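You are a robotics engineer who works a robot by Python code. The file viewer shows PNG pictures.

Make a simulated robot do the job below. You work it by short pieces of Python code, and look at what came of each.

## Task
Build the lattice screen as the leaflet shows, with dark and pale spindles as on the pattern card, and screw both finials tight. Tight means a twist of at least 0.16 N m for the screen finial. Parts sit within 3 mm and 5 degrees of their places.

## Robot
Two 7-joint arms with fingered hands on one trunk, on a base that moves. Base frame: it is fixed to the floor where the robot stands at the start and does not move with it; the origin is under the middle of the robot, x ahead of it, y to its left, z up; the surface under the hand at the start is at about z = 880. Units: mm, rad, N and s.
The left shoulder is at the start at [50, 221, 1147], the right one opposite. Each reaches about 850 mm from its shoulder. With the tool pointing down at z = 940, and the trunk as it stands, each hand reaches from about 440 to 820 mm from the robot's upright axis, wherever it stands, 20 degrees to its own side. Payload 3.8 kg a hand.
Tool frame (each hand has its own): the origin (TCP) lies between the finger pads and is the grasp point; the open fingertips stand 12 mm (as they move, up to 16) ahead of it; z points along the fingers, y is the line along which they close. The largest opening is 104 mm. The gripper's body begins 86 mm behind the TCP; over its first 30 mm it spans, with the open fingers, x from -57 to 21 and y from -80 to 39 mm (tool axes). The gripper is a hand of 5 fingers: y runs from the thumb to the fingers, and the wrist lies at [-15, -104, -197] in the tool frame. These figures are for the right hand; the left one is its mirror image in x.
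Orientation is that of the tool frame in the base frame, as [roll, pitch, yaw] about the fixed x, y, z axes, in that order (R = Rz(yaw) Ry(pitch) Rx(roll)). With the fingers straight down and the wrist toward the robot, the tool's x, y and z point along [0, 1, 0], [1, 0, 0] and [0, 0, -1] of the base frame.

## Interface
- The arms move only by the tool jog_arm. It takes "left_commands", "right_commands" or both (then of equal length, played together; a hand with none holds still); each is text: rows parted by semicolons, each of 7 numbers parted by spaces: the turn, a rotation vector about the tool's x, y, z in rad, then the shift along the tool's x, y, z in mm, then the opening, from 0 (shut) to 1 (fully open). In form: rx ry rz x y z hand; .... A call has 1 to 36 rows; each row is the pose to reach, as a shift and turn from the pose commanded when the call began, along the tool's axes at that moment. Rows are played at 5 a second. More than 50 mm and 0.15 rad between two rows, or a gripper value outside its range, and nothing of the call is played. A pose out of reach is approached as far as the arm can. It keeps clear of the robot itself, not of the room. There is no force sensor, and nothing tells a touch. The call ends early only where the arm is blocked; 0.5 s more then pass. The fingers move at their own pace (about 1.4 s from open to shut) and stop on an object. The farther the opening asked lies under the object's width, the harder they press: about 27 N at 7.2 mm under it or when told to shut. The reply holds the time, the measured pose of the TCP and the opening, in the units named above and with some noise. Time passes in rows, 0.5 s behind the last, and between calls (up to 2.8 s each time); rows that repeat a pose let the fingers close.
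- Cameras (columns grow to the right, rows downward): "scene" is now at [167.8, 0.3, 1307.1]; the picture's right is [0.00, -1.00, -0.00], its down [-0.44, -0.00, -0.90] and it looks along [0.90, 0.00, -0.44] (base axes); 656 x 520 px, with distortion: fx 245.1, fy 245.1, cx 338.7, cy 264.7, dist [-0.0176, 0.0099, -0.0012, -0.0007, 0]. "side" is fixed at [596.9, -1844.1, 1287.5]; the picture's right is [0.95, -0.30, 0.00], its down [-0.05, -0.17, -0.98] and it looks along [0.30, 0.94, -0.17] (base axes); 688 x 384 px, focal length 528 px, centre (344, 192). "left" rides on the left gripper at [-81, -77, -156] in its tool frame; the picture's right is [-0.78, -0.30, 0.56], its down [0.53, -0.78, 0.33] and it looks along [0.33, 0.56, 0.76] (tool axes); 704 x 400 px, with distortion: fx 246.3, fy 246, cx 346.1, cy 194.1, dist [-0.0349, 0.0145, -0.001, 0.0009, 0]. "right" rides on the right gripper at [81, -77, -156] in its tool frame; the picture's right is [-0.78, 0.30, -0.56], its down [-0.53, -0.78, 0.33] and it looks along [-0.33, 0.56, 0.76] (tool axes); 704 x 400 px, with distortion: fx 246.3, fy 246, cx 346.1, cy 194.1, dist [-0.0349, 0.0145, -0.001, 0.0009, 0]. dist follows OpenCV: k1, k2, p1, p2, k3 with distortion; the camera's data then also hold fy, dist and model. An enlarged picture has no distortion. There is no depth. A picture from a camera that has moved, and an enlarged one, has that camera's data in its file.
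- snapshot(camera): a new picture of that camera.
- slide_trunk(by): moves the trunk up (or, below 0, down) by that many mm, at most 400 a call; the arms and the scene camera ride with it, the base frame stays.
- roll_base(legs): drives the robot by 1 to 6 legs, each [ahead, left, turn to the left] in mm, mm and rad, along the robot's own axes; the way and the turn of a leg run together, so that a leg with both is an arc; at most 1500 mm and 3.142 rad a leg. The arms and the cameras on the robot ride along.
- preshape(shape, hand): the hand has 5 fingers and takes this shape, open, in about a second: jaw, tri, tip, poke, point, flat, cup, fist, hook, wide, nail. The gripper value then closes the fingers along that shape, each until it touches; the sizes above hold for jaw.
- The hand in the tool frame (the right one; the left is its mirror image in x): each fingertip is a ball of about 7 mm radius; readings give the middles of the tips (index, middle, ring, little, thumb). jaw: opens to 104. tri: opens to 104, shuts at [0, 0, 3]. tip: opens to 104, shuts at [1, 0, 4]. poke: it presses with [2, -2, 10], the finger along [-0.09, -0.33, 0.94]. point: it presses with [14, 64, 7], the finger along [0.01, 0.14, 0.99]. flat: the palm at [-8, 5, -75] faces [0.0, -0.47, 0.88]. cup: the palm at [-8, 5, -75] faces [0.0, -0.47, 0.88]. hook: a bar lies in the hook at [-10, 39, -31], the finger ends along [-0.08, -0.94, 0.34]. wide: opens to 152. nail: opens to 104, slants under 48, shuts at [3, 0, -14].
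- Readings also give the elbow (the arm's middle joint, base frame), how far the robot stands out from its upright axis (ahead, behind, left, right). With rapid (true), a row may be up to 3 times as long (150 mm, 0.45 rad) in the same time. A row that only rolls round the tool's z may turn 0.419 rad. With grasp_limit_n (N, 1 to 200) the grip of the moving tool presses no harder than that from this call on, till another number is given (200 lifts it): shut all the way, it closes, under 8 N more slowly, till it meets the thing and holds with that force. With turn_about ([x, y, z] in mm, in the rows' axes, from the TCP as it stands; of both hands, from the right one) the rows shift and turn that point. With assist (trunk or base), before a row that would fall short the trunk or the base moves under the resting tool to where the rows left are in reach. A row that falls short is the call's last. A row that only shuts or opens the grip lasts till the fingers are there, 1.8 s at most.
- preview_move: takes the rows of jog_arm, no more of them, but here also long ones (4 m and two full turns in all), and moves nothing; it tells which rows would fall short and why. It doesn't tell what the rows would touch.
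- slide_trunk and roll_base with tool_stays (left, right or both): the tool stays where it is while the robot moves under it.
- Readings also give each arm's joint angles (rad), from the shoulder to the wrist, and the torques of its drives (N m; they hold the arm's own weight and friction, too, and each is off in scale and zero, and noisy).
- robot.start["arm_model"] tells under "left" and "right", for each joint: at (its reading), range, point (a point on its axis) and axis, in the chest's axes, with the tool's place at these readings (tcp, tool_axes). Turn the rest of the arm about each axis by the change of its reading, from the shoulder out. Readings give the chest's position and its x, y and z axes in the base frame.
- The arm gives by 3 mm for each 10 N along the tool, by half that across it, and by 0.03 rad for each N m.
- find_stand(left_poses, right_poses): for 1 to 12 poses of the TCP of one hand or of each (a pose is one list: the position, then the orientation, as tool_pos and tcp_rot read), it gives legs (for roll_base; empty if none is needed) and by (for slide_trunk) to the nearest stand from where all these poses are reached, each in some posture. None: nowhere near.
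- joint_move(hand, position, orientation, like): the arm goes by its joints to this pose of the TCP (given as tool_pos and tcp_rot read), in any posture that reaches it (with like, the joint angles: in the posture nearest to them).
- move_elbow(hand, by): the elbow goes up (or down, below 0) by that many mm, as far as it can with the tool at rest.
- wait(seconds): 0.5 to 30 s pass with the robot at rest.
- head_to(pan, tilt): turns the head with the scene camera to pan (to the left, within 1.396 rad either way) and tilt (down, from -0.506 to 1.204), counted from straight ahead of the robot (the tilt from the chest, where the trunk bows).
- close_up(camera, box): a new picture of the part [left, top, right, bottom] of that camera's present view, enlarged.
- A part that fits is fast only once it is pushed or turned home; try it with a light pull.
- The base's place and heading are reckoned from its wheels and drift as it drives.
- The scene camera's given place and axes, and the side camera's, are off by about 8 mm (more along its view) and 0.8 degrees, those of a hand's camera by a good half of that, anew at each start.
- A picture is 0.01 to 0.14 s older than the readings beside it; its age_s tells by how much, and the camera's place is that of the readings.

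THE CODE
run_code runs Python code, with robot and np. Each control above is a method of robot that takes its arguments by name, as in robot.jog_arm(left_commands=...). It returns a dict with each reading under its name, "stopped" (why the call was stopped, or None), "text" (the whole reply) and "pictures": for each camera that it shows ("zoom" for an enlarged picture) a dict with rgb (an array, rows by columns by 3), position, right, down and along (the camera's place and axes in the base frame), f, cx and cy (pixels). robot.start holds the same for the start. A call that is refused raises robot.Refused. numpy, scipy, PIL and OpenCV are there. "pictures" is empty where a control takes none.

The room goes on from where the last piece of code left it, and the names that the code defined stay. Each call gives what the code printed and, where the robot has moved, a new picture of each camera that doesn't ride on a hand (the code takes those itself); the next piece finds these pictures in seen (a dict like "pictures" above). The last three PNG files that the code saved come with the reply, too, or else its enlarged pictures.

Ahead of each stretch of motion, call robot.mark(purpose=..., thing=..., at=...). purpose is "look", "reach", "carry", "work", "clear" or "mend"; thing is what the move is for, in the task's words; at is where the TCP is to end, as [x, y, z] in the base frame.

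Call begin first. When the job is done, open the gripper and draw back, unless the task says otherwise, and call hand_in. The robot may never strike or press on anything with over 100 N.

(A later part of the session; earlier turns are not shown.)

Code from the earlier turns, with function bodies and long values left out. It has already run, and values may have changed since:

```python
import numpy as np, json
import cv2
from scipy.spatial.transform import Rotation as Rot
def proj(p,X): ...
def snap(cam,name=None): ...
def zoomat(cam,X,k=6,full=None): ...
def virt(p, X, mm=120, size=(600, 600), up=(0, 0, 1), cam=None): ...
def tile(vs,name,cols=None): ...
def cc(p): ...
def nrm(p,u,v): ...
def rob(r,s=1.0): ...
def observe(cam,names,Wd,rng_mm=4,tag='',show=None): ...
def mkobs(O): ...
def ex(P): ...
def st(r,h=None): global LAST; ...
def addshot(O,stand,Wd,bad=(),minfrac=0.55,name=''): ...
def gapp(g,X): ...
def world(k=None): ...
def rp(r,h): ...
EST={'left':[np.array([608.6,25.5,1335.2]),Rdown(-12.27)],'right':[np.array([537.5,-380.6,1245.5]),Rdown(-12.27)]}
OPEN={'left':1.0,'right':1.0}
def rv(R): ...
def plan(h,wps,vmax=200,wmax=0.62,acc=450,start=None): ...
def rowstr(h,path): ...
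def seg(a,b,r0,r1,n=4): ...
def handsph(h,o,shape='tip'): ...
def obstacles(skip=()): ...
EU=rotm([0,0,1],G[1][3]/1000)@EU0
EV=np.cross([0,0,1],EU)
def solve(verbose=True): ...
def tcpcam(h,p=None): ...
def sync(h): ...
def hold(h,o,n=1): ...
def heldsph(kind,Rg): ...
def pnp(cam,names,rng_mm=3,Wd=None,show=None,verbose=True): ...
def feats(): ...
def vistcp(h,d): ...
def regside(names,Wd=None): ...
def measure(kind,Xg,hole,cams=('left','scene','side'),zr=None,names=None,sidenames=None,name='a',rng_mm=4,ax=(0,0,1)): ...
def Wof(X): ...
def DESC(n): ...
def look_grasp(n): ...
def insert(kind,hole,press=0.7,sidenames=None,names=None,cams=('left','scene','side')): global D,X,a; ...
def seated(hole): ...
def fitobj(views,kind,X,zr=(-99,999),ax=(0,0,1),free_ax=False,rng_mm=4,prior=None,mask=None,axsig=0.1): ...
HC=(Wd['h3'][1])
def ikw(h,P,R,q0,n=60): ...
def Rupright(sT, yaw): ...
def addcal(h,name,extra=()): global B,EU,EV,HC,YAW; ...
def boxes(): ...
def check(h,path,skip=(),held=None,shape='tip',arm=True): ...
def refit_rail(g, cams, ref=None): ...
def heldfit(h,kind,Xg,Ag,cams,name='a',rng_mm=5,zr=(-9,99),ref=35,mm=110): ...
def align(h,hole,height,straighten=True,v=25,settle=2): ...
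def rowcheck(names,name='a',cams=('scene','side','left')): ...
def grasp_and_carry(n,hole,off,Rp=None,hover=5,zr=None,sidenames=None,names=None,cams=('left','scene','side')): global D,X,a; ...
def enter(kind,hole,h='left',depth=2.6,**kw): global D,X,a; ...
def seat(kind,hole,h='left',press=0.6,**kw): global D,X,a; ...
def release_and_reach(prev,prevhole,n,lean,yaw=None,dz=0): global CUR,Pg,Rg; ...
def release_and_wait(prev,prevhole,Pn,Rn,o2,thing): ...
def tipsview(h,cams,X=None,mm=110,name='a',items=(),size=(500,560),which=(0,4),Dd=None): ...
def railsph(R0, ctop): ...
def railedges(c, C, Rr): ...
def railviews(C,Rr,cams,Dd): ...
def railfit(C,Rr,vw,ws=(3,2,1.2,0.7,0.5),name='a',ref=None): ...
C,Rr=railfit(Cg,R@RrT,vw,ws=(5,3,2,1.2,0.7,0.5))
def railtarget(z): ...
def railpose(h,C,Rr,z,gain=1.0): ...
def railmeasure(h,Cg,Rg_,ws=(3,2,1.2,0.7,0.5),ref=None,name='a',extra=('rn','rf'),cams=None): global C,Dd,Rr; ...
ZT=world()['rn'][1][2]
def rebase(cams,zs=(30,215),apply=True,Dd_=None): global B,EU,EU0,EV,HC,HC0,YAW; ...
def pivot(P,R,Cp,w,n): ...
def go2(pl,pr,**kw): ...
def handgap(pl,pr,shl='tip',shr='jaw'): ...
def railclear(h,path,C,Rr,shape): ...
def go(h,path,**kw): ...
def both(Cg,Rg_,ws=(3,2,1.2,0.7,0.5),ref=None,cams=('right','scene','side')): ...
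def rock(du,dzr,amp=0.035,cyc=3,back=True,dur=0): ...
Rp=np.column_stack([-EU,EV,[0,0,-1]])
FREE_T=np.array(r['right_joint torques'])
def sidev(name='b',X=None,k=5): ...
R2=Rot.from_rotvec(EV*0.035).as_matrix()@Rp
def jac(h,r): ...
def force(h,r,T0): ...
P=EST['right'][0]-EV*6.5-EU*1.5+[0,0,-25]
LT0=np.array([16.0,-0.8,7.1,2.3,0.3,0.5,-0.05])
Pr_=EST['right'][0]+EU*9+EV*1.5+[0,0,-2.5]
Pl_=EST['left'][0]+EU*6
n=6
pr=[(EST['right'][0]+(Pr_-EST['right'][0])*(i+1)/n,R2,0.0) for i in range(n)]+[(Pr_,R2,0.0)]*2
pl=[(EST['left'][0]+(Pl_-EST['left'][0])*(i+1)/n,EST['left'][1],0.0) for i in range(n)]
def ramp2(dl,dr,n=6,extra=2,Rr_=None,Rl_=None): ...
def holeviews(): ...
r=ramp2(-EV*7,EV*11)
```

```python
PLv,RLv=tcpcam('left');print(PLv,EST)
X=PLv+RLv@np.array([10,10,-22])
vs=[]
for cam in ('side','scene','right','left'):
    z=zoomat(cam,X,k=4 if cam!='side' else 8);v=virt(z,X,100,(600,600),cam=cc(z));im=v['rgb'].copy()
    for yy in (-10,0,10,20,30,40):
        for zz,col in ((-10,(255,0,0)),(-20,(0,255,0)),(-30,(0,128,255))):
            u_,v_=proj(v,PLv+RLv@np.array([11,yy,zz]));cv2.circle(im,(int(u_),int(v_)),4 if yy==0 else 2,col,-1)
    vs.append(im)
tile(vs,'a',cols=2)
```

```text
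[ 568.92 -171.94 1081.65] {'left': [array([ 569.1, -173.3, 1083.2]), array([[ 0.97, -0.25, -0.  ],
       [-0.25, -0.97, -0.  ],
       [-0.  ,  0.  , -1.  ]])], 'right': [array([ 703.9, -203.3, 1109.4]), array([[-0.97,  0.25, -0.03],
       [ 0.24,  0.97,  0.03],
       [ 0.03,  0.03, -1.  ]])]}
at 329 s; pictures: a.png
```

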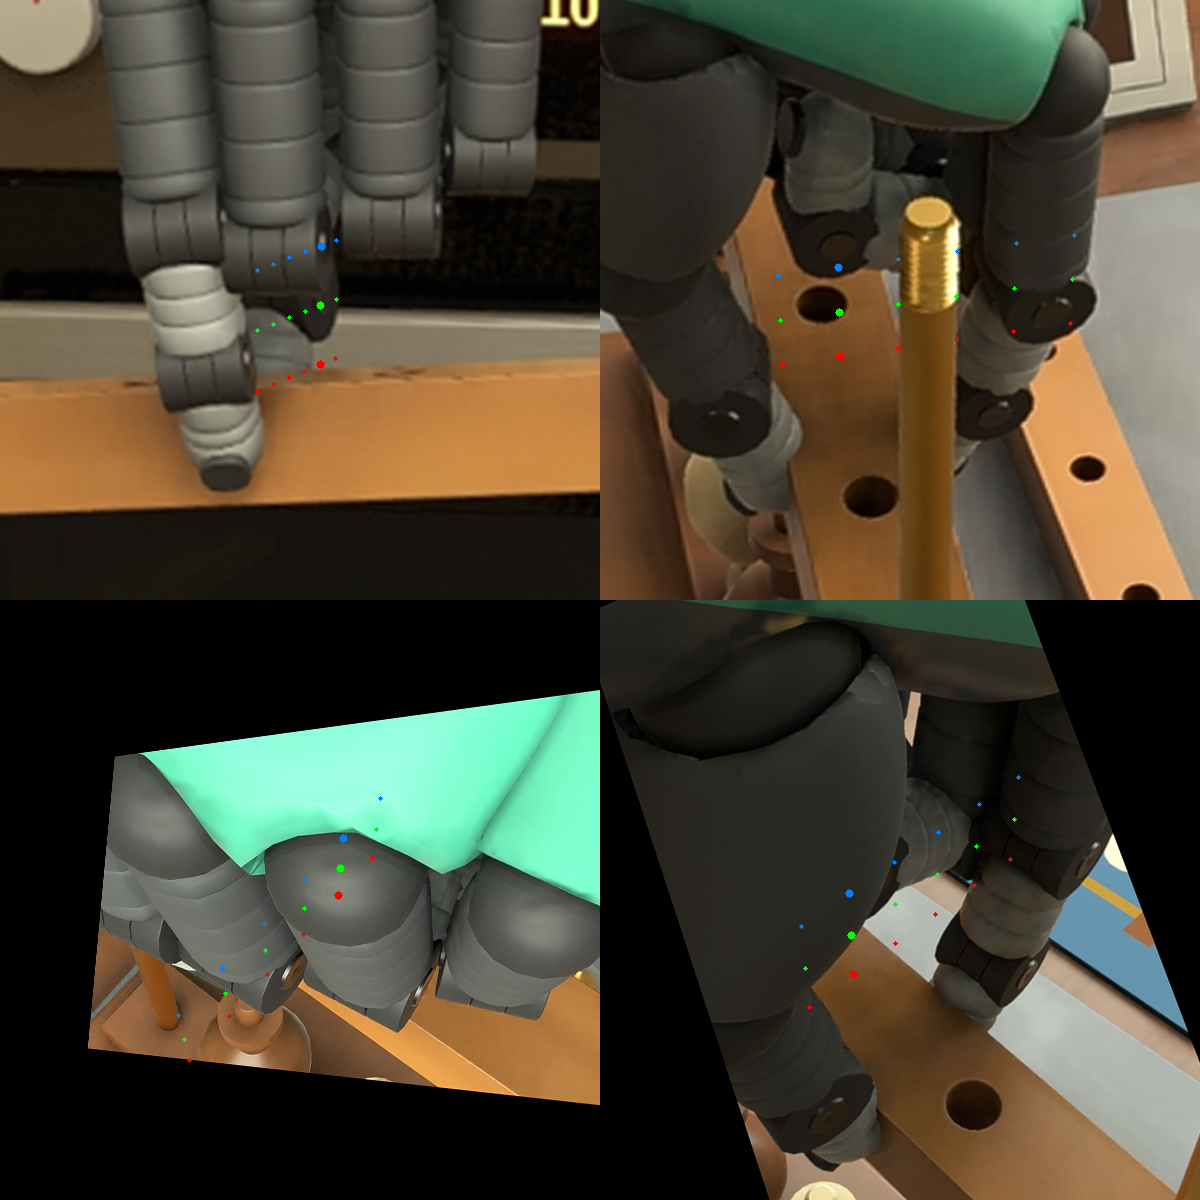

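```python
Rl=np.column_stack([EU,-EV,[0,0,-1]])
Pl0=EST['left'][0].copy();rel=Pl0-C;print(rel@EU,rel@EV)
# rail centre line in the left arm's own readings, from the pinch
ft=np.array(LAST['left_fingertips']);Pm,Rm=rp(LAST,'left');midl=Pm+Rm@np.array([0,(ft[0,1]+ft[4,1])/2,0]);vL=(midl-C)@EV;print('vL',vL)
Pl=C+EU*(-22)+EV*(vL+0.5);Pl[2]=1067.5
o0=OPEN['left'];OPEN['left']=0.33
p1=plan('left',[dict(P=Pl,R=Rl,o=0.33,v=70)]);OPEN['left']=o0
pl=hold('left',0.33,1)+p1+[(Pl,Rl,0.33)]
handgap(pl,hold('right',0.0));handgap([(Pl+[0,0,-18],Rl,0.1)],[(EST['right'][0]+[0,0,-26],Rp,0.0)])
robot.mark(purpose='mend',thing='wedged first rail',at=[float(x) for x in Pl])
r=go('left',pl);LT0=np.array(r['left_joint torques']);print(LT0)
both(C,Rr,ref=HC[2]+70)
z=zoomat('scene',Pl,k=5);tile([virt(z,Pl+[0,0,20],110,(700,700),cam=cc(z))],'c')
```

```text
-67.55547329080115 -2.4036083341915724
vL -0.1036233210741243
  hand gap (15.4, 5, (np.int64(57), np.int64(9)))
  hand gap (10.6, 0, (np.int64(57), np.int64(9)))
t=331.9 stopped=None
 left: pos [616.3, -182.7, 1068.5] rot [3.137, -0.006, -0.248] w 37.2 q [1.367, 0.222, -1.166, 1.183, 1.641, -1.302, -0.744] elbow [484.7, 187.7, 1201.9]
  rows 7 meas-est [ 2.38 -0.78  1.  ] [-5.93 -4.68  3.33] tips [-1.0, 23.4, 4.1] [-0.4, -26.2, 3.7]
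[15.69  0.5   5.59  2.06 -0.32  0.51 -0.06]
  pnp right 8 noise [-1.19 -1.45  0.79  1.07 -2.38 -1.65] med 0.05 bad []
  pnp scene 24 noise [ 0.02  0.32 -0.59  0.4  -0.35  0.06] med 0.11 bad []
  rail 754 / 1087 near hole-rod [ 1.32 -1.6  75.22] far [ 0.68 -1.7  93.35] roll deg 0.09
  vis-est [-1.18  0.9  -2.08] top centre in tool [68.77 -2.84 15.62] rail x in tool [-99.47  -0.19 -10.25]
   left tips in rail [array([-22.82, -21.91, -29.41]), array([-22.32,  27.69, -29.27])]
   right tips in rail [array([63.99,  5.05,  5.01]), array([97.65,  7.12,  4.91]), array([113.29,   8.17,  16.2 ]), array([72.88,  3.11,  7.27])]
at 332 s; pictures: scene, side, a.png, b.png, c.png
```

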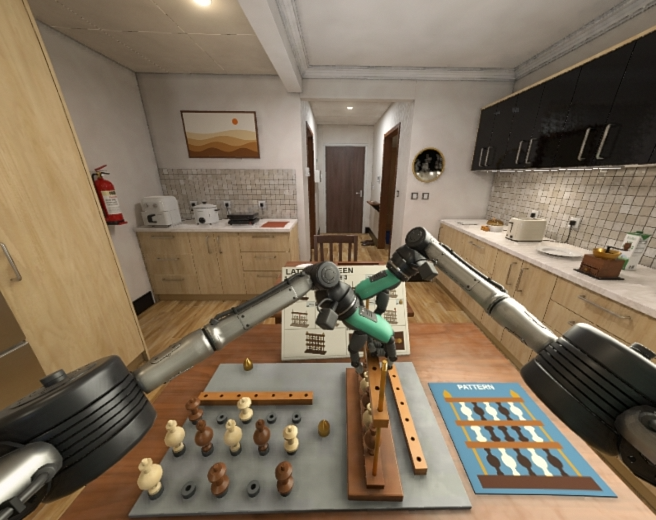

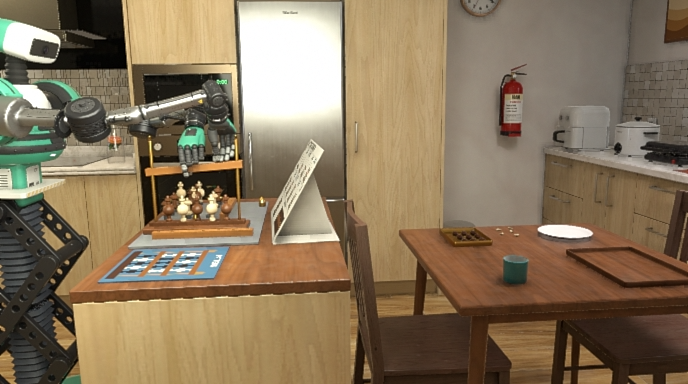

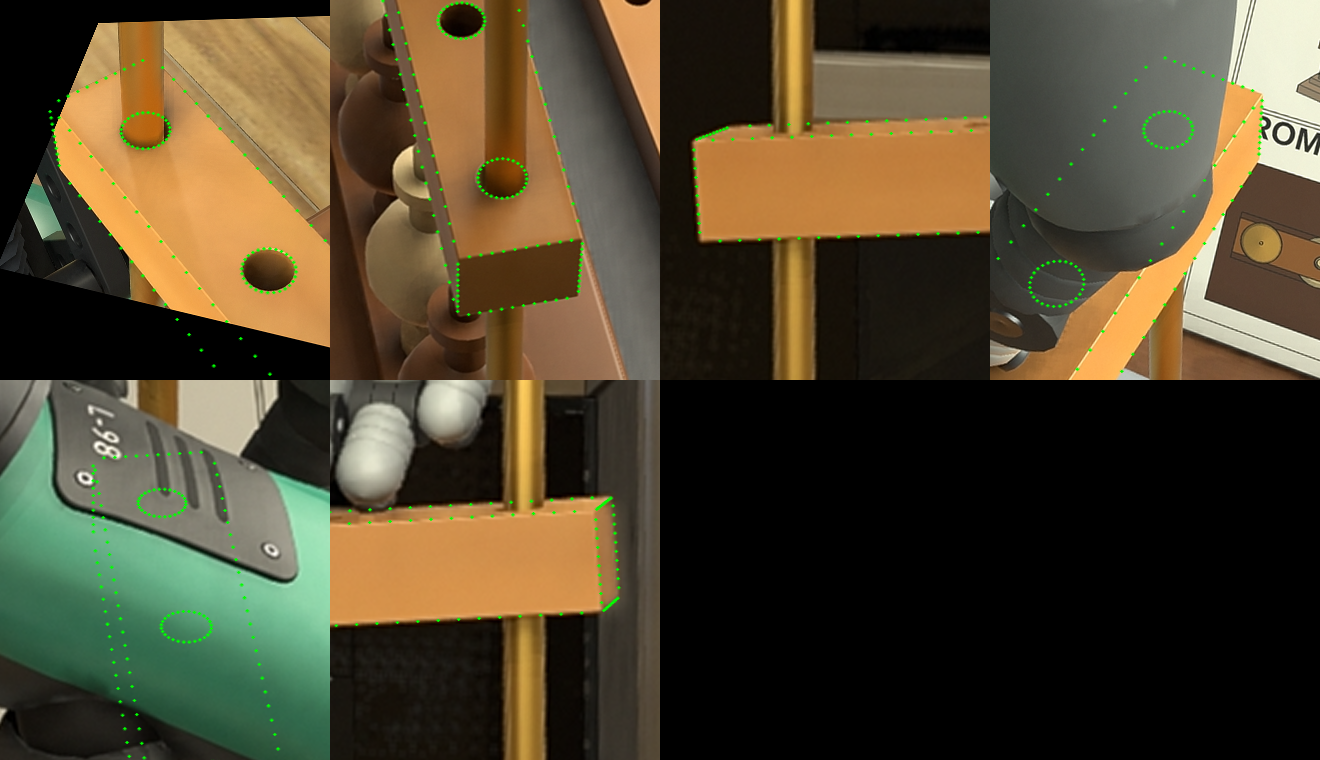

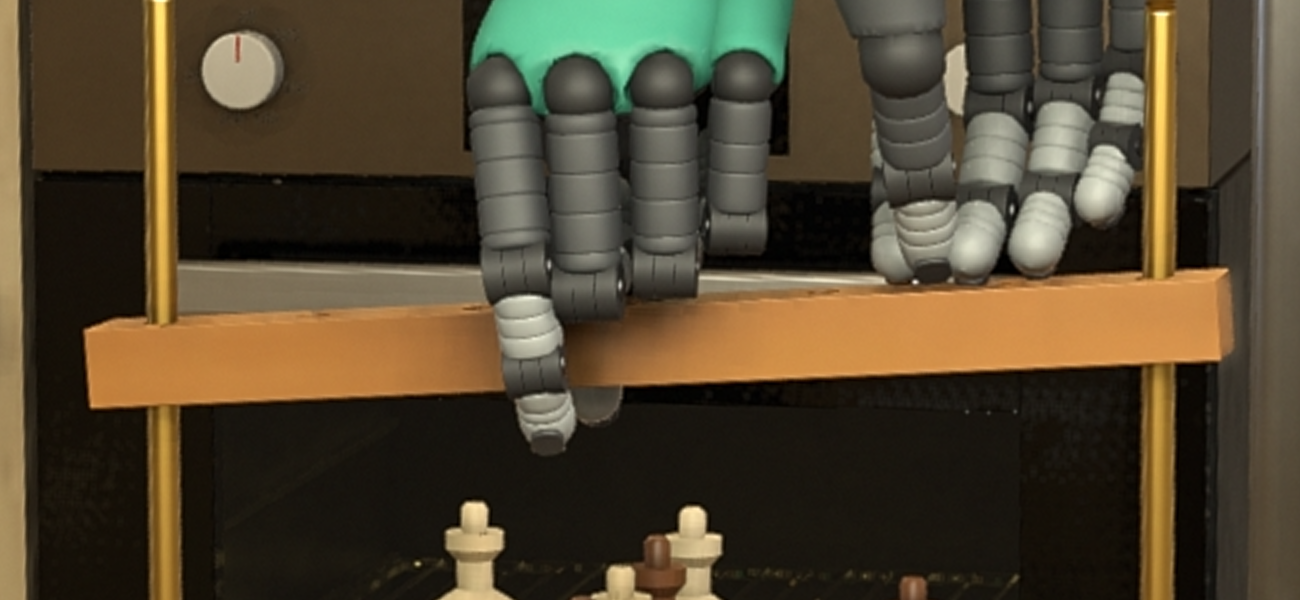

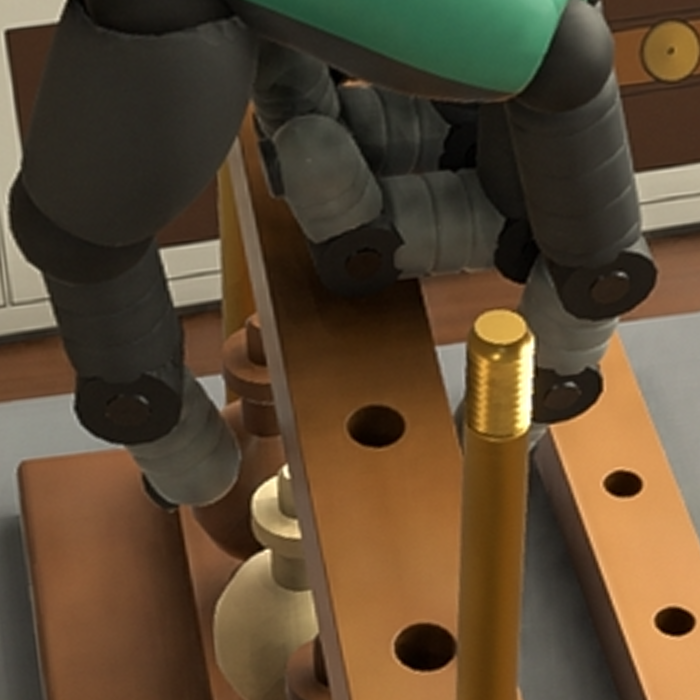

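```python
Xt=HC+EU*128;Xt[2]=ZT
vs=[]
for cam in ('side','scene','left'):
    z=zoomat(cam,Xt,k=4 if cam!='side' else 6);vs.append(virt(z,Xt-EU*20,140,(430,600),cam=cc(z)))
tile(vs,'a',cols=3)
S=handsph('right',0,'jaw');P,R=tcpcam('right');Wp=S[:,:3]@R.T+P
for dz in (0,-12,-24):
    q=Wp+[0,0,dz];d=np.hypot(np.linalg.norm((q-Xt)[:,:2],axis=1),np.maximum(q[:,2]-ZT,0))-S[:,3]-4;print(dz,d.min(),S[d.argmin()])
```

```text
0 3.371656051610275 [-44.    7.  -14.    7.5]
-12 -3.268824390114041 [-40.     3.75 -96.5   16.75]
-24 -5.955698077362417 [-40.     3.75 -96.5   16.75]
at 332 s; pictures: a.png
```

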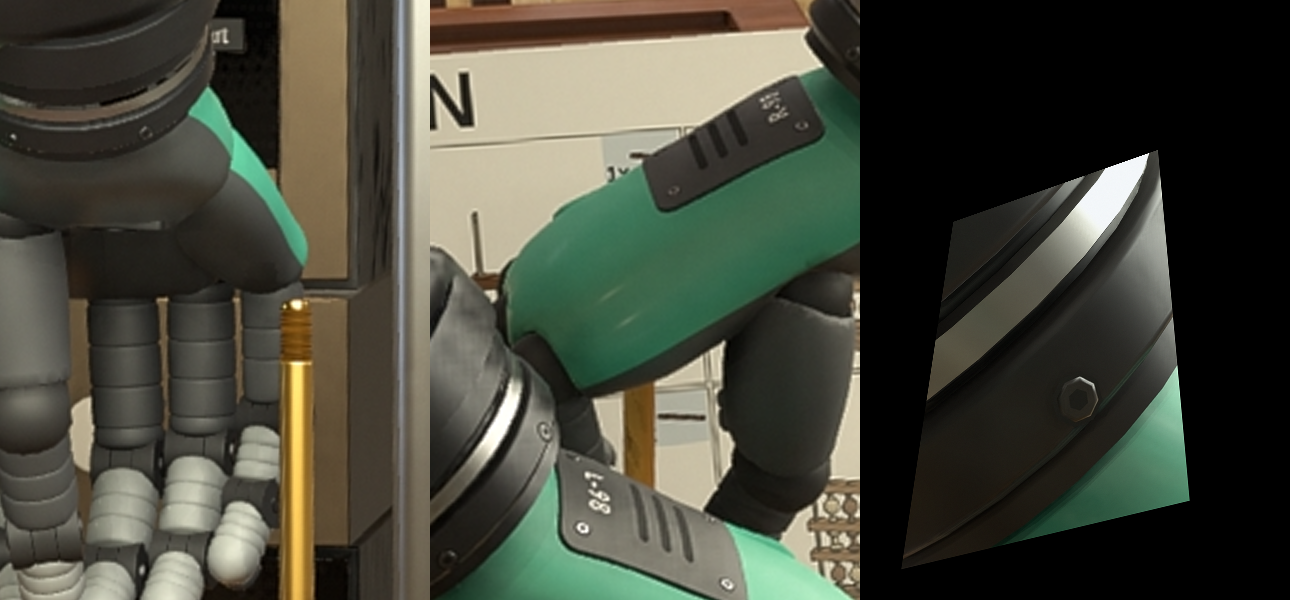

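```python
P0_=EST['right'][0].copy()
Ph=P0_-EV*2.5-EU*5.0;Ph[2]=1112
Pr_=Ph+EU*2.5-EV*1.5;Pr_[2]=1085.5
Pl1=EST['left'][0]-EV*2+[0,0,-1]
pr=plan('right',[dict(P=P0_+[0,0,3],R=Rp,v=30,r=2),dict(P=Ph,R=Rp,v=30,r=2),dict(P=Pr_,R=Rp,v=22)]);pr+=[pr[-1]]*2
n=len(pr);print(n)
Pl2=Pl1+[0,0,-12.5]+EU*2+EV*3
pl=[(Pl1,Rl,0.25),(Pl1,Rl,0.15),(Pl1,Rl,0.05),(Pl1,Rl,0.0)]+[(Pl1+(Pl2-Pl1)*(i+1)/(n-6),Rl,0.0) for i in range(n-6)]
r=go2(pl,pr,grasp_limit_n=200);force('right',r,FREE_T);force('left',r,LT0);print(r['right_fingertips'],r['left_fingertips'])
both(C,Rr,ref=HC[2]+70)
z=zoomat('scene',Pl,k=5);tile([virt(z,Pl+[0,0,20],110,(700,700),cam=cc(z))],'c')
```

```text
11
t=334.3 stopped=None
 left: pos [618.9, -184.6, 1063.0] rot [3.139, -0.018, -0.252] w 17.9 q [1.358, 0.206, -1.168, 1.154, 1.63, -1.29, -0.77] elbow [484.4, 181.1, 1203.3]
 right: pos [698.5, -199.4, 1106.7] rot [3.12, 0.022, 2.895] w 0.2 q [1.426, 0.283, -0.934, 0.798, 1.618, -1.527, -1.094] elbow [369.4, -337.8, 1228.5]
   left meas-est [ 2.79 -3.15  9.  ] [ -6.99 -16.79  -0.68] torques [8.16, 2.94, -0.7, 0.49, -0.57, -3.08, 0.2]
   right meas-est [-1.98  7.15 21.2 ] [ 15.51 -26.64   4.99] torques [-10.71, 8.2, -11.8, -6.46, -4.56, -1.92, -0.58]
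right F u,v,z -0.7 -9.9 -58.2
left F u,v,z -9.1 7.8 -11.9
[[5.9, -0.8, 2.2], [-10.5, 1.2, 2.1], [-27.9, 4.2, 0.9], [-42.3, 5.5, -11.9], [-2.1, 1.9, 0.1]] [[-1.8, 8.0, 1.2], [9.1, 0.6, -57.4], [26.2, -5.0, -65.0], [36.8, -4.8, -70.6], [-1.4, -13.8, 0.8]]
  pnp right 8 noise [-1.05 -1.45  0.07  1.48 -1.94  0.71] med 0.04 bad []
  pnp scene 25 noise [ 0.2   0.23 -0.44  0.39 -0.52 -0.01] med 0.11 bad []
  rail 726 / 1068 near hole-rod [ 1.03 -1.46 75.22] far [ 0.39 -1.64 93.33] roll deg 0.06
  vis-est [-1.5   7.08 20.39] top centre in tool [65.41 -4.47 10.64] rail x in tool [-99.87  -0.42  -5.02]
   left tips in rail [array([-22.  ,  -8.12, -30.49]), array([-21.59,  13.68, -30.22])]
   right tips in rail [array([59.84,  3.81,  5.52]), array([93.65,  8.96,  5.23]), array([108.66,  10.06,  17.32]), array([67.93,  6.51,  7.28])]
at 334 s; pictures: scene, side, a.png, b.png, c.png
```

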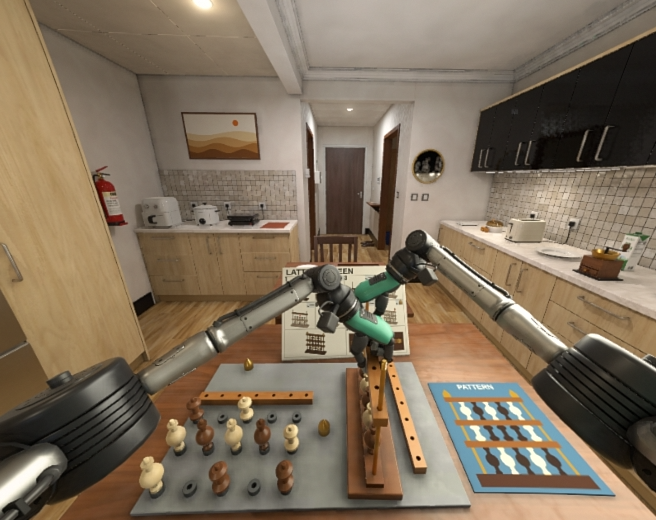

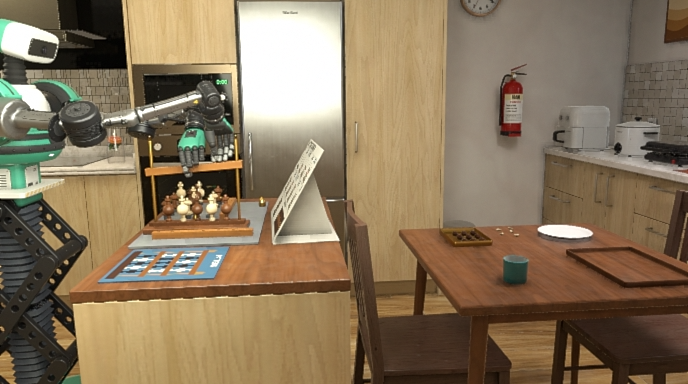

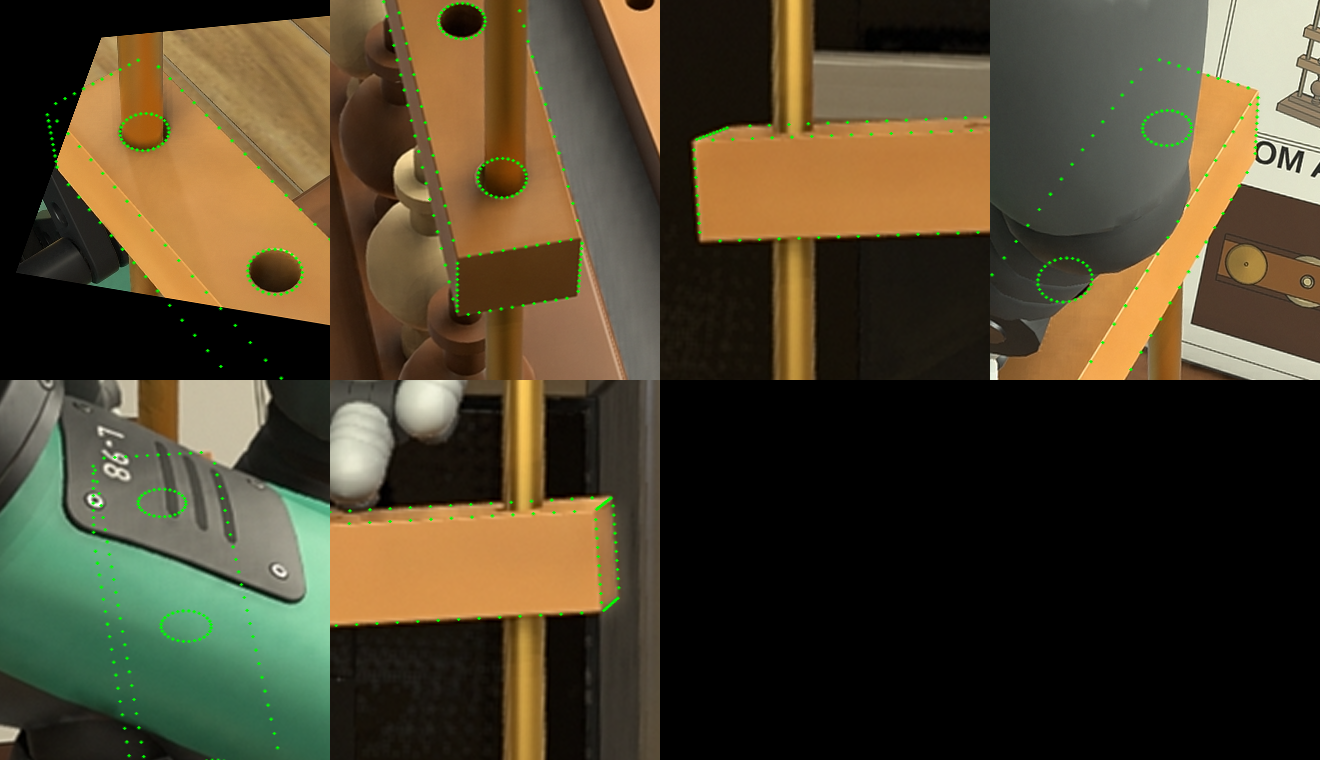

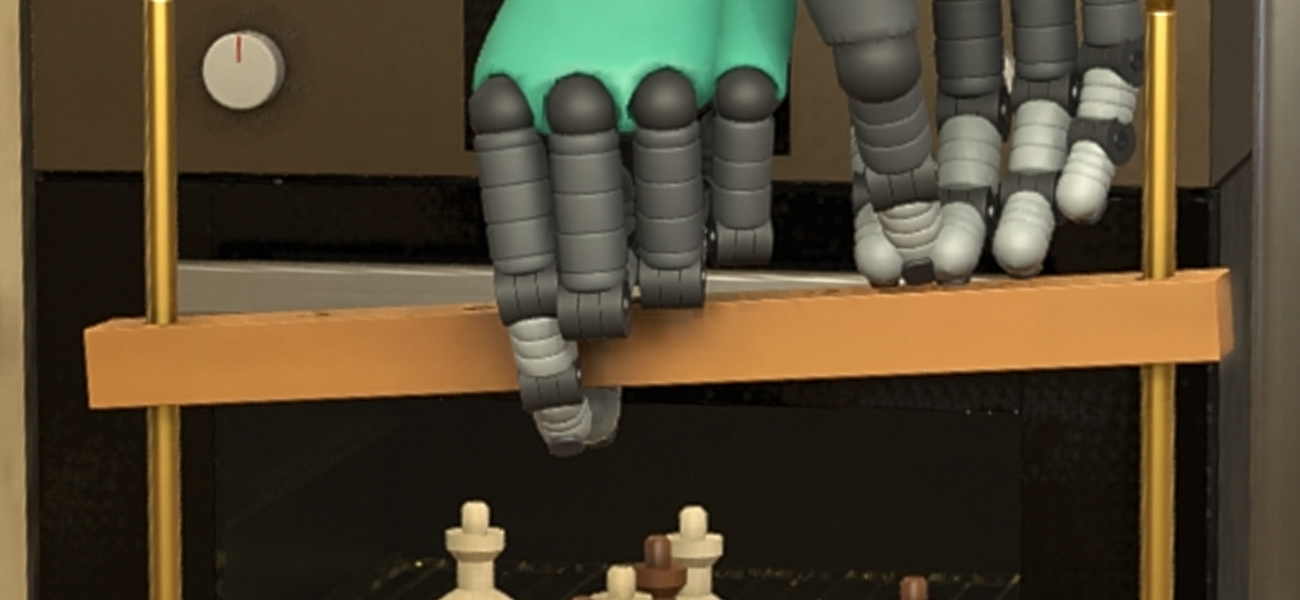

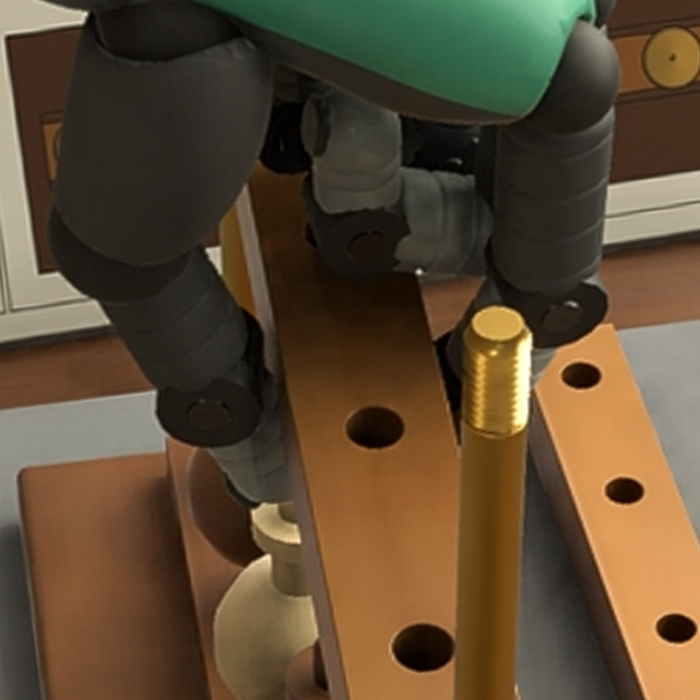

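```python
r=ramp2(EU*6+EV*2+[0,0,-9.5],EV*8+[0,0,2.0],n=6,extra=3)
both(C,Rr,ref=HC[2]+70)
```

```text
t=336.2 stopped=None
 left: pos [618.3, -186.1, 1061.8] rot [3.133, -0.033, -0.259] w 18.0 q [1.353, 0.202, -1.164, 1.147, 1.627, -1.281, -0.792] elbow [482.7, 185.6, 1197.4]
 right: pos [699.5, -200.1, 1106.7] rot [3.132, 0.024, 2.889] w 0.2 q [1.433, 0.267, -0.939, 0.778, 1.602, -1.525, -1.091] elbow [371.8, -334.6, 1229.4]
   left meas-est [-4.12 -5.1  17.3 ] [-16.64 -29.76  -7.79] torques [3.1, 6.17, -4.49, -4.06, -3.38, -1.76, 0.02]
   right meas-est [-2.97 -1.3  19.2 ] [  3.31 -25.63  -1.13] torques [-5.61, -2.51, -8.47, -1.39, -1.67, -1.48, -0.32]
right F u,v,z -4.8 5.3 -49.1
left F u,v,z 3.6 5.3 -26.5
[[6.8, -1.6, 2.4], [-10.5, 1.2, 2.1], [-27.9, 4.2, 0.9], [-42.3, 5.5, -11.9], [-2.1, 1.9, 0.1]] [[-2.4, 4.1, -0.3], [8.3, 0.2, -59.2], [26.2, -5.0, -65.0], [36.8, -4.8, -70.6], [-0.7, -16.3, 2.3]]
  pnp right 8 noise [-1.21 -2.13  0.9   0.63 -1.11  0.6 ] med 0.07 bad []
  pnp scene 25 noise [ 0.16  0.28 -0.42  0.27 -0.24 -0.05] med 0.12 bad []
  rail 692 / 1032 near hole-rod [ 1.11 -1.44 75.18] far [ 0.47 -1.67 93.3 ] roll deg -0.06
  vis-est [-3.39  0.06 18.1 ] top centre in tool [65.25 -5.42 10.24] rail x in tool [-99.89   0.09  -4.71]
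   left tips in rail [array([-22.65,  -6.72, -28.35]), array([-20.89,  13.65, -31.17])]
   right tips in rail [array([58.75,  3.71,  5.12]), array([93.49,  9.48,  5.05]), array([108.48,  10.62,  17.17]), array([67.76,  7.18,  7.04])]
at 336 s; pictures: scene, side, a.png, b.png
```

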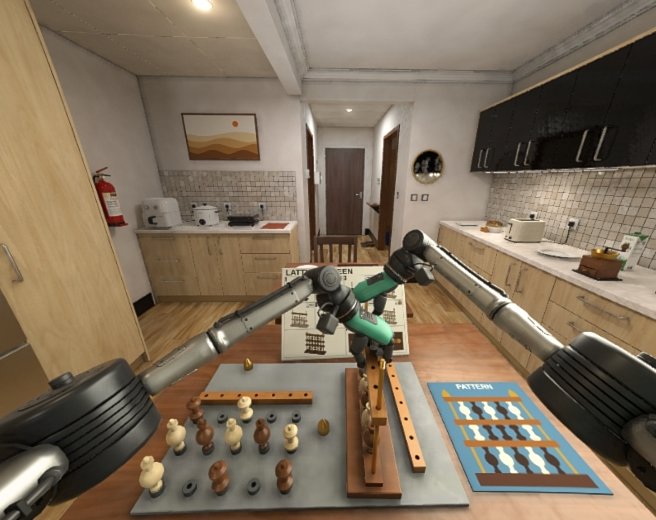

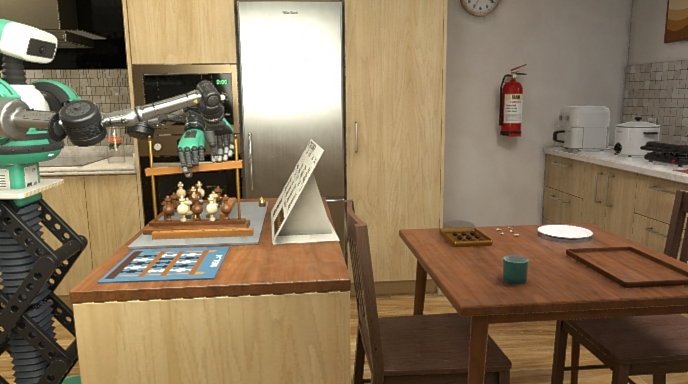

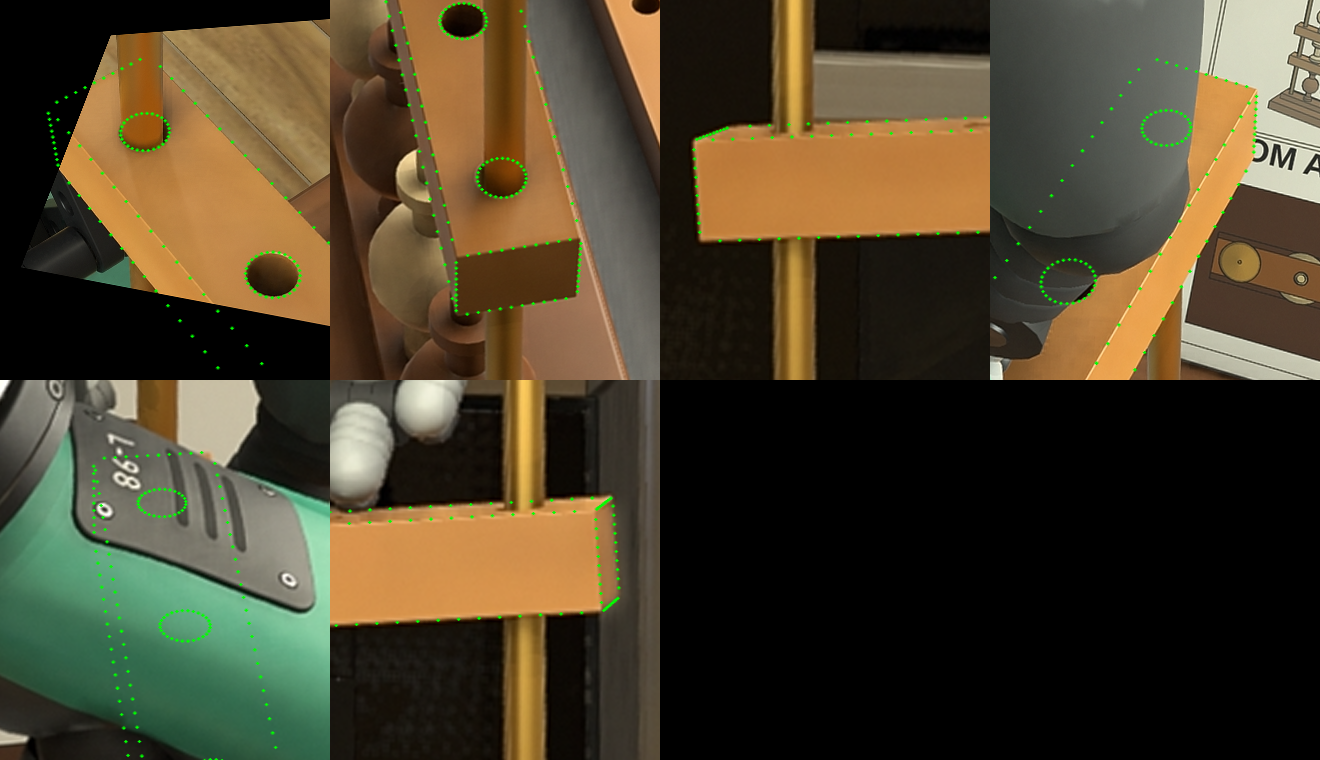

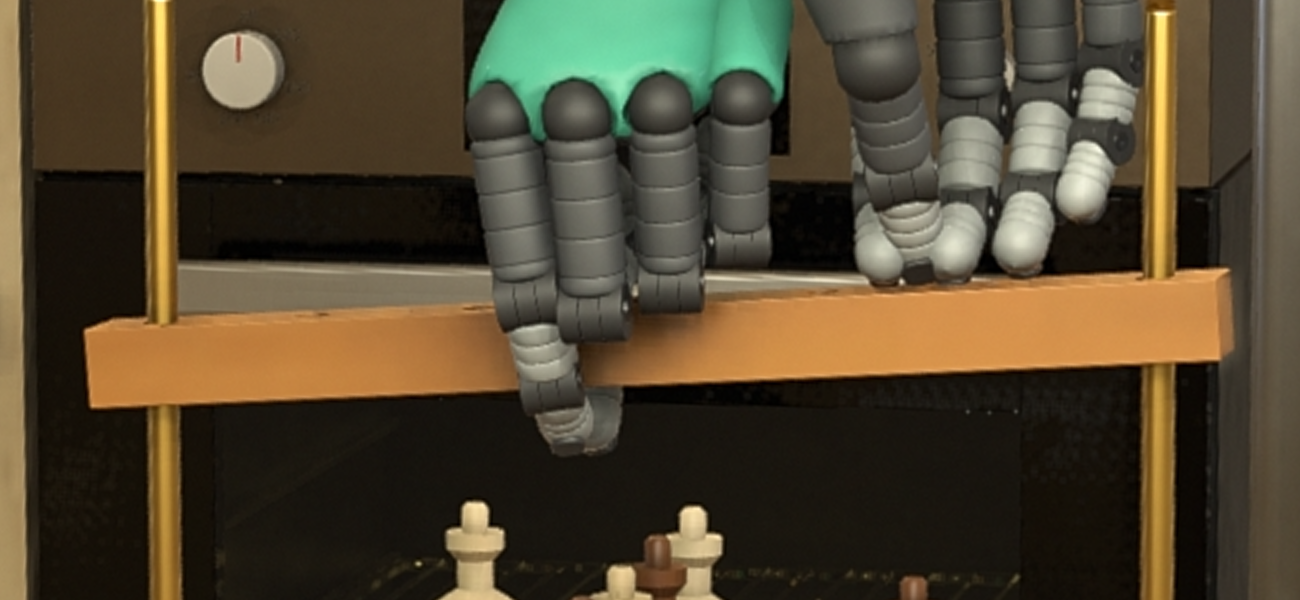

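```python
r=ramp2(EU*4+EV*2+[0,0,-7.5],EV*2+EU*3+[0,0,-3.5],n=6,extra=3)
both(C,Rr,ref=HC[2]+70)
```

```text
t=338.1 stopped=None
 left: pos [618.6, -186.6, 1061.4] rot [3.13, -0.042, -0.263] w 18.0 q [1.351, 0.199, -1.162, 1.136, 1.627, -1.278, -0.806] elbow [483.5, 181.7, 1202.9]
 right: pos [699.6, -199.9, 1106.6] rot [3.129, 0.028, 2.889] w 0.2 q [1.436, 0.255, -0.939, 0.756, 1.6, -1.522, -1.103] elbow [374.3, -332.8, 1229.8]
   left meas-est [-8.19 -6.54 24.4 ] [-21.89 -37.67 -11.9 ] torques [-1.41, 10.19, -7.7, -6.6, -4.9, -2.35, -0.1]
   right meas-est [-6.28 -2.29 22.6 ] [  5.21 -30.25  -1.07] torques [-8.77, -3.94, -9.97, -1.92, -1.95, -1.3, -0.39]
right F u,v,z -3.7 8.1 -54.8
left F u,v,z 5.9 9.8 -35.5
[[6.8, -1.6, 2.4], [-10.5, 1.2, 2.1], [-27.9, 4.2, 0.9], [-42.3, 5.5, -11.9], [-2.1, 1.9, 0.1]] [[-3.5, 4.0, -1.9], [8.3, 0.2, -59.2], [26.2, -5.0, -65.0], [36.8, -4.8, -70.6], [-2.0, -16.7, 1.8]]
  pnp right 8 noise [-0.42 -0.21  0.41  0.91 -1.49 -2.84] med 0.05 bad []
  pnp scene 25 noise [ 0.16  0.21 -0.49  0.1  -0.32 -0.03] med 0.1 bad []
  rail 682 / 1037 near hole-rod [ 1.16 -1.4  75.24] far [ 0.53 -1.43 93.29] roll deg -0.0
  vis-est [-6.82 -0.76 21.69] top centre in tool [65.1  -5.7  10.09] rail x in tool [-99.9    0.23  -4.36]
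   left tips in rail [array([-23.41,  -7.73, -28.78]), array([-21.8 ,  12.9 , -32.81])]
   right tips in rail [array([58.59,  3.9 ,  5.19]), array([93.33,  9.62,  5.23]), array([108.28,  10.76,  17.4 ]), array([67.59,  7.36,  7.13])]
at 338 s; pictures: scene, side, a.png, b.png
```

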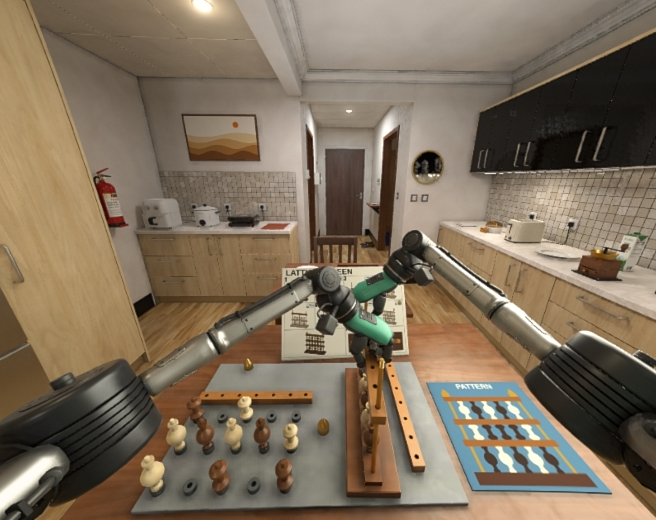

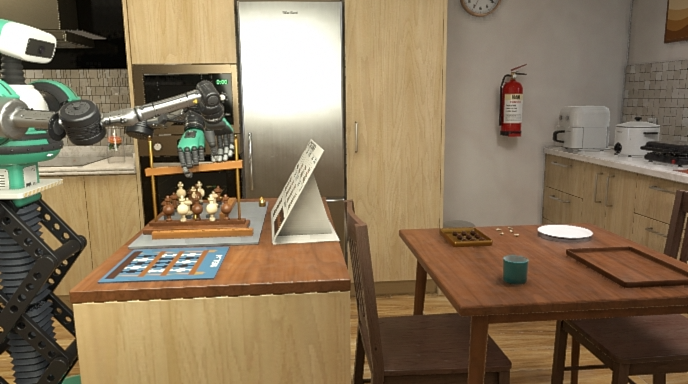

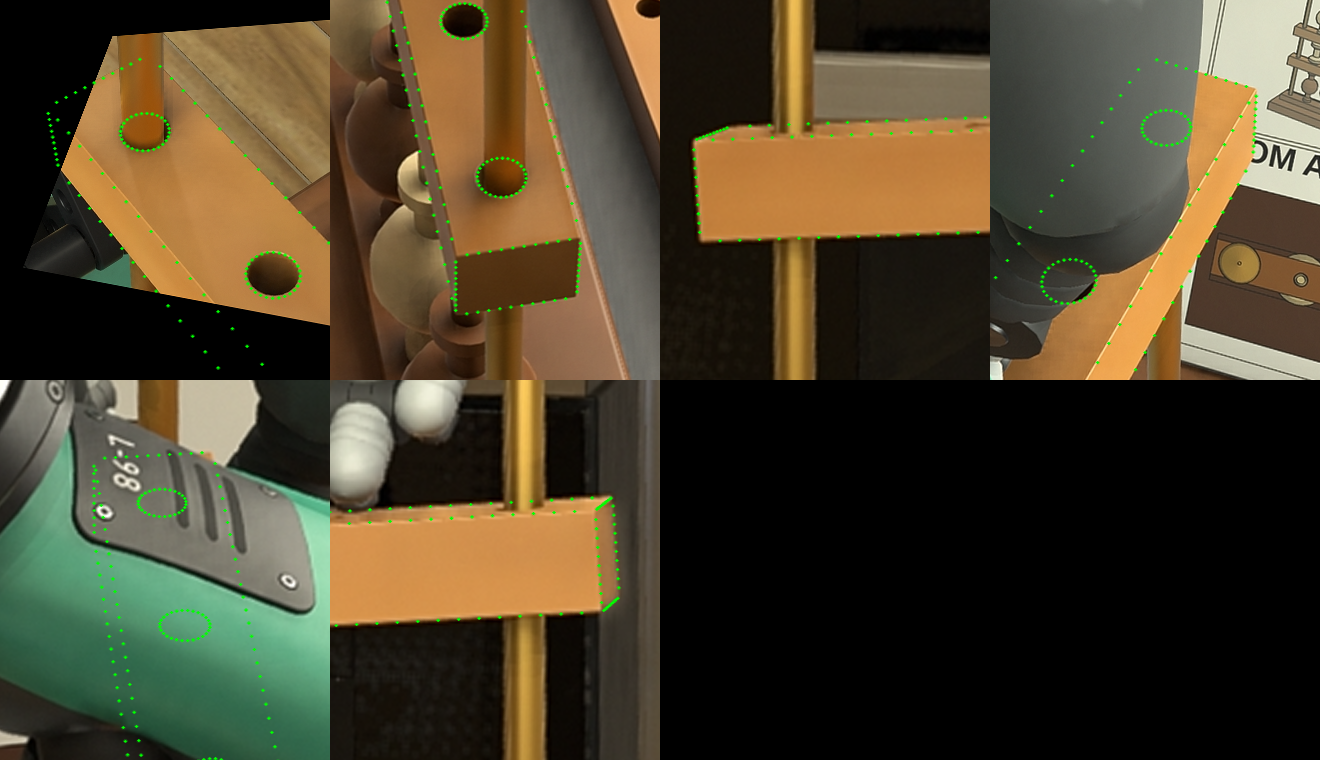

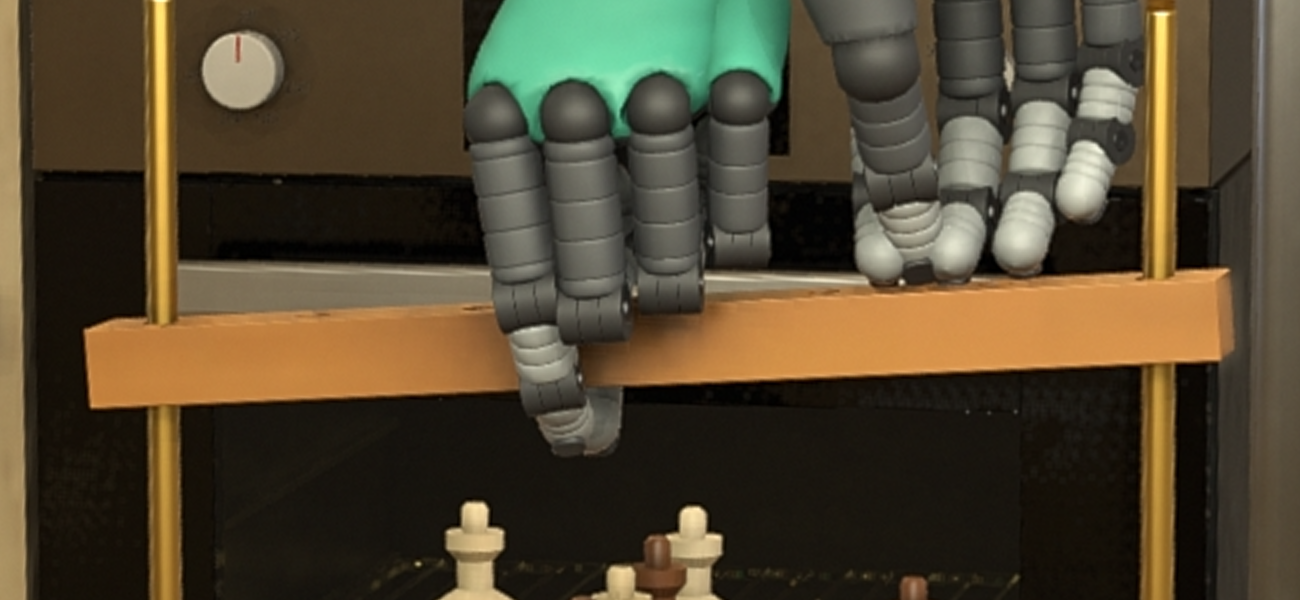

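```python
Xn=C-Rr[:,0]*128;vs=[]
for cam,X in (('left',Xn),('scene',Xn),('right',Xn),('left',C-Rr[:,0]*88),('scene',C-Rr[:,0]*88),('right',C-Rr[:,0]*88)):
    z=zoomat(cam,X,k=8);cam_=cc(z);vs.append(virt(z,X,22,(440,440),cam=cam_));d=X-np.array(cam_['position']);print(cam,d@EU,d@EV,d[2])
tile(vs,'a',cols=3)
```

```text
left -24.405989165607515 -76.08189735853945 -127.69036373172275
scene 300.7901038194471 -59.40037526913152 -356.2032883763393
right -106.53630307777233 68.02061740851948 -167.8766368306508
left 15.494494834708496 -76.0539146387981 -124.8706840499292
scene 340.6905878197631 -59.3723925493902 -353.3836086945457
right -66.63581907745632 68.04860012826083 -165.05695714885724
at 338 s; pictures: a.png
```

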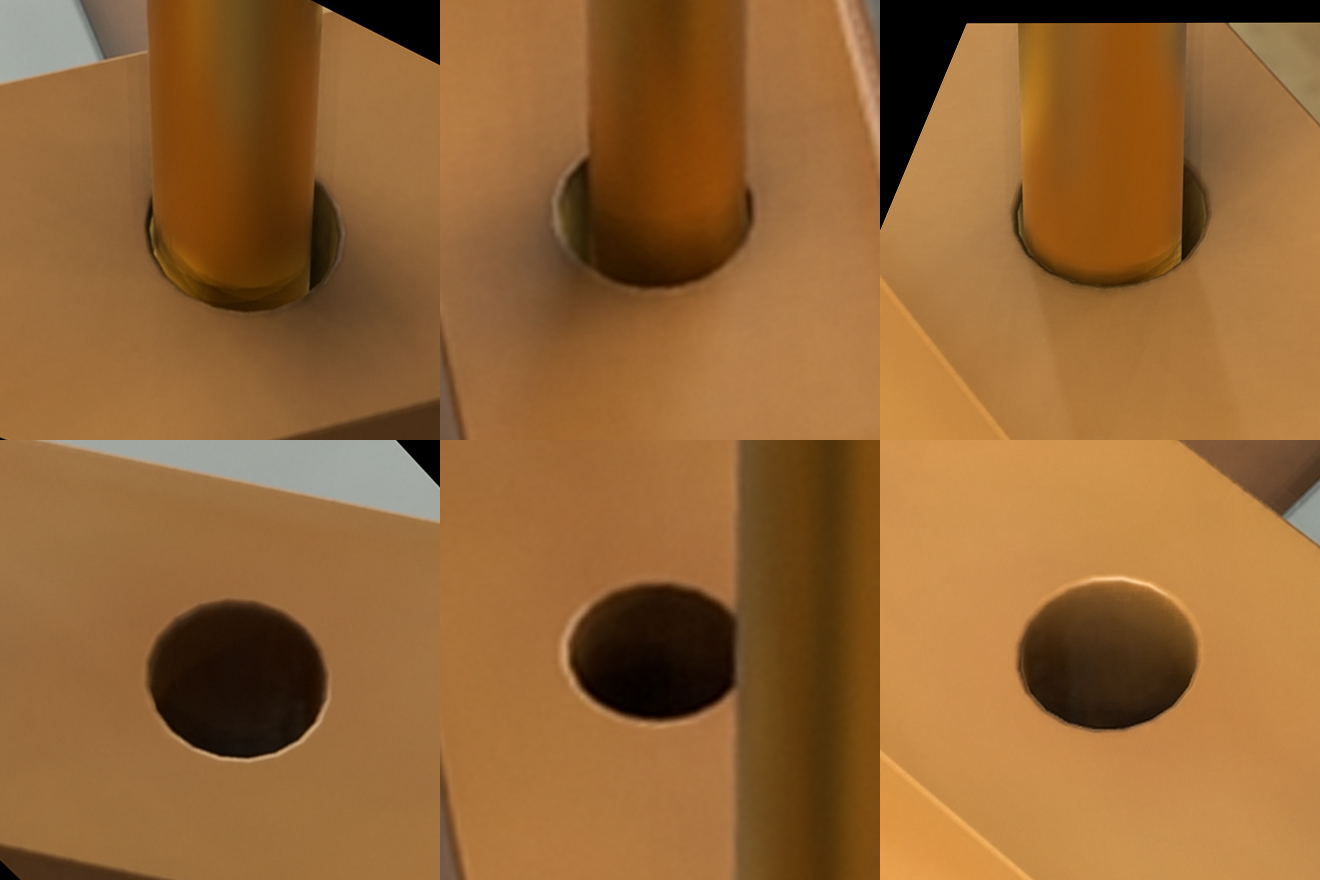

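```python
def edgeh(n=4):
    out=[]
    for i in range(n):
        row=[]
        for u in (-105,105):
            X=C0e+R0e[:,0]*u+R0e[:,1]*(-12)+[0,0,-20]
            z=zoomat('side',X,k=8,full=SD0);v=virt(z,X,10,(300,100),cam=cc(z));g=v['rgb'][...,0].astype(float)
            prof=g[:,60:240].mean(1);hi=prof[:20].mean();lo=prof[-20:].mean();row.append(-(((prof-lo)/(hi-lo)).sum()-50)/10)
        out.append(row)
    o=np.array(out);print('edge heights',o.mean(0).round(3),'sd',o.std(0).round(3),'tilt change',round(float(o[:,1].mean()-o[:,0].mean()),3));return o.mean(0)
C0e,R0e=C.copy(),Rr.copy();SD0=snap('side')
edgeh()
r=robot.wait(seconds=20);st(r);force('right',r,FREE_T);force('left',r,LT0)
edgeh();z=sidev()
```

```text
edge heights [-0.07 -0.01] sd [0. 0.] tilt change 0.054
t=358.1 stopped=None
 left: pos [618.7, -186.5, 1061.4] rot [3.131, -0.042, -0.263] w 18.0 q [1.351, 0.199, -1.162, 1.138, 1.627, -1.278, -0.806] elbow [483.5, 181.7, 1202.9]
 right: pos [699.6, -199.8, 1106.6] rot [3.129, 0.028, 2.889] w 0.2 q [1.436, 0.257, -0.939, 0.756, 1.6, -1.522, -1.103] elbow [374.3, -332.8, 1229.8]
right F u,v,z -3.4 7.9 -54.7
left F u,v,z 6.4 9.3 -35.6
edge heights [-0.06 -0.01] sd [0. 0.] tilt change 0.054
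at 358 s; pictures: scene, side, b.png
```

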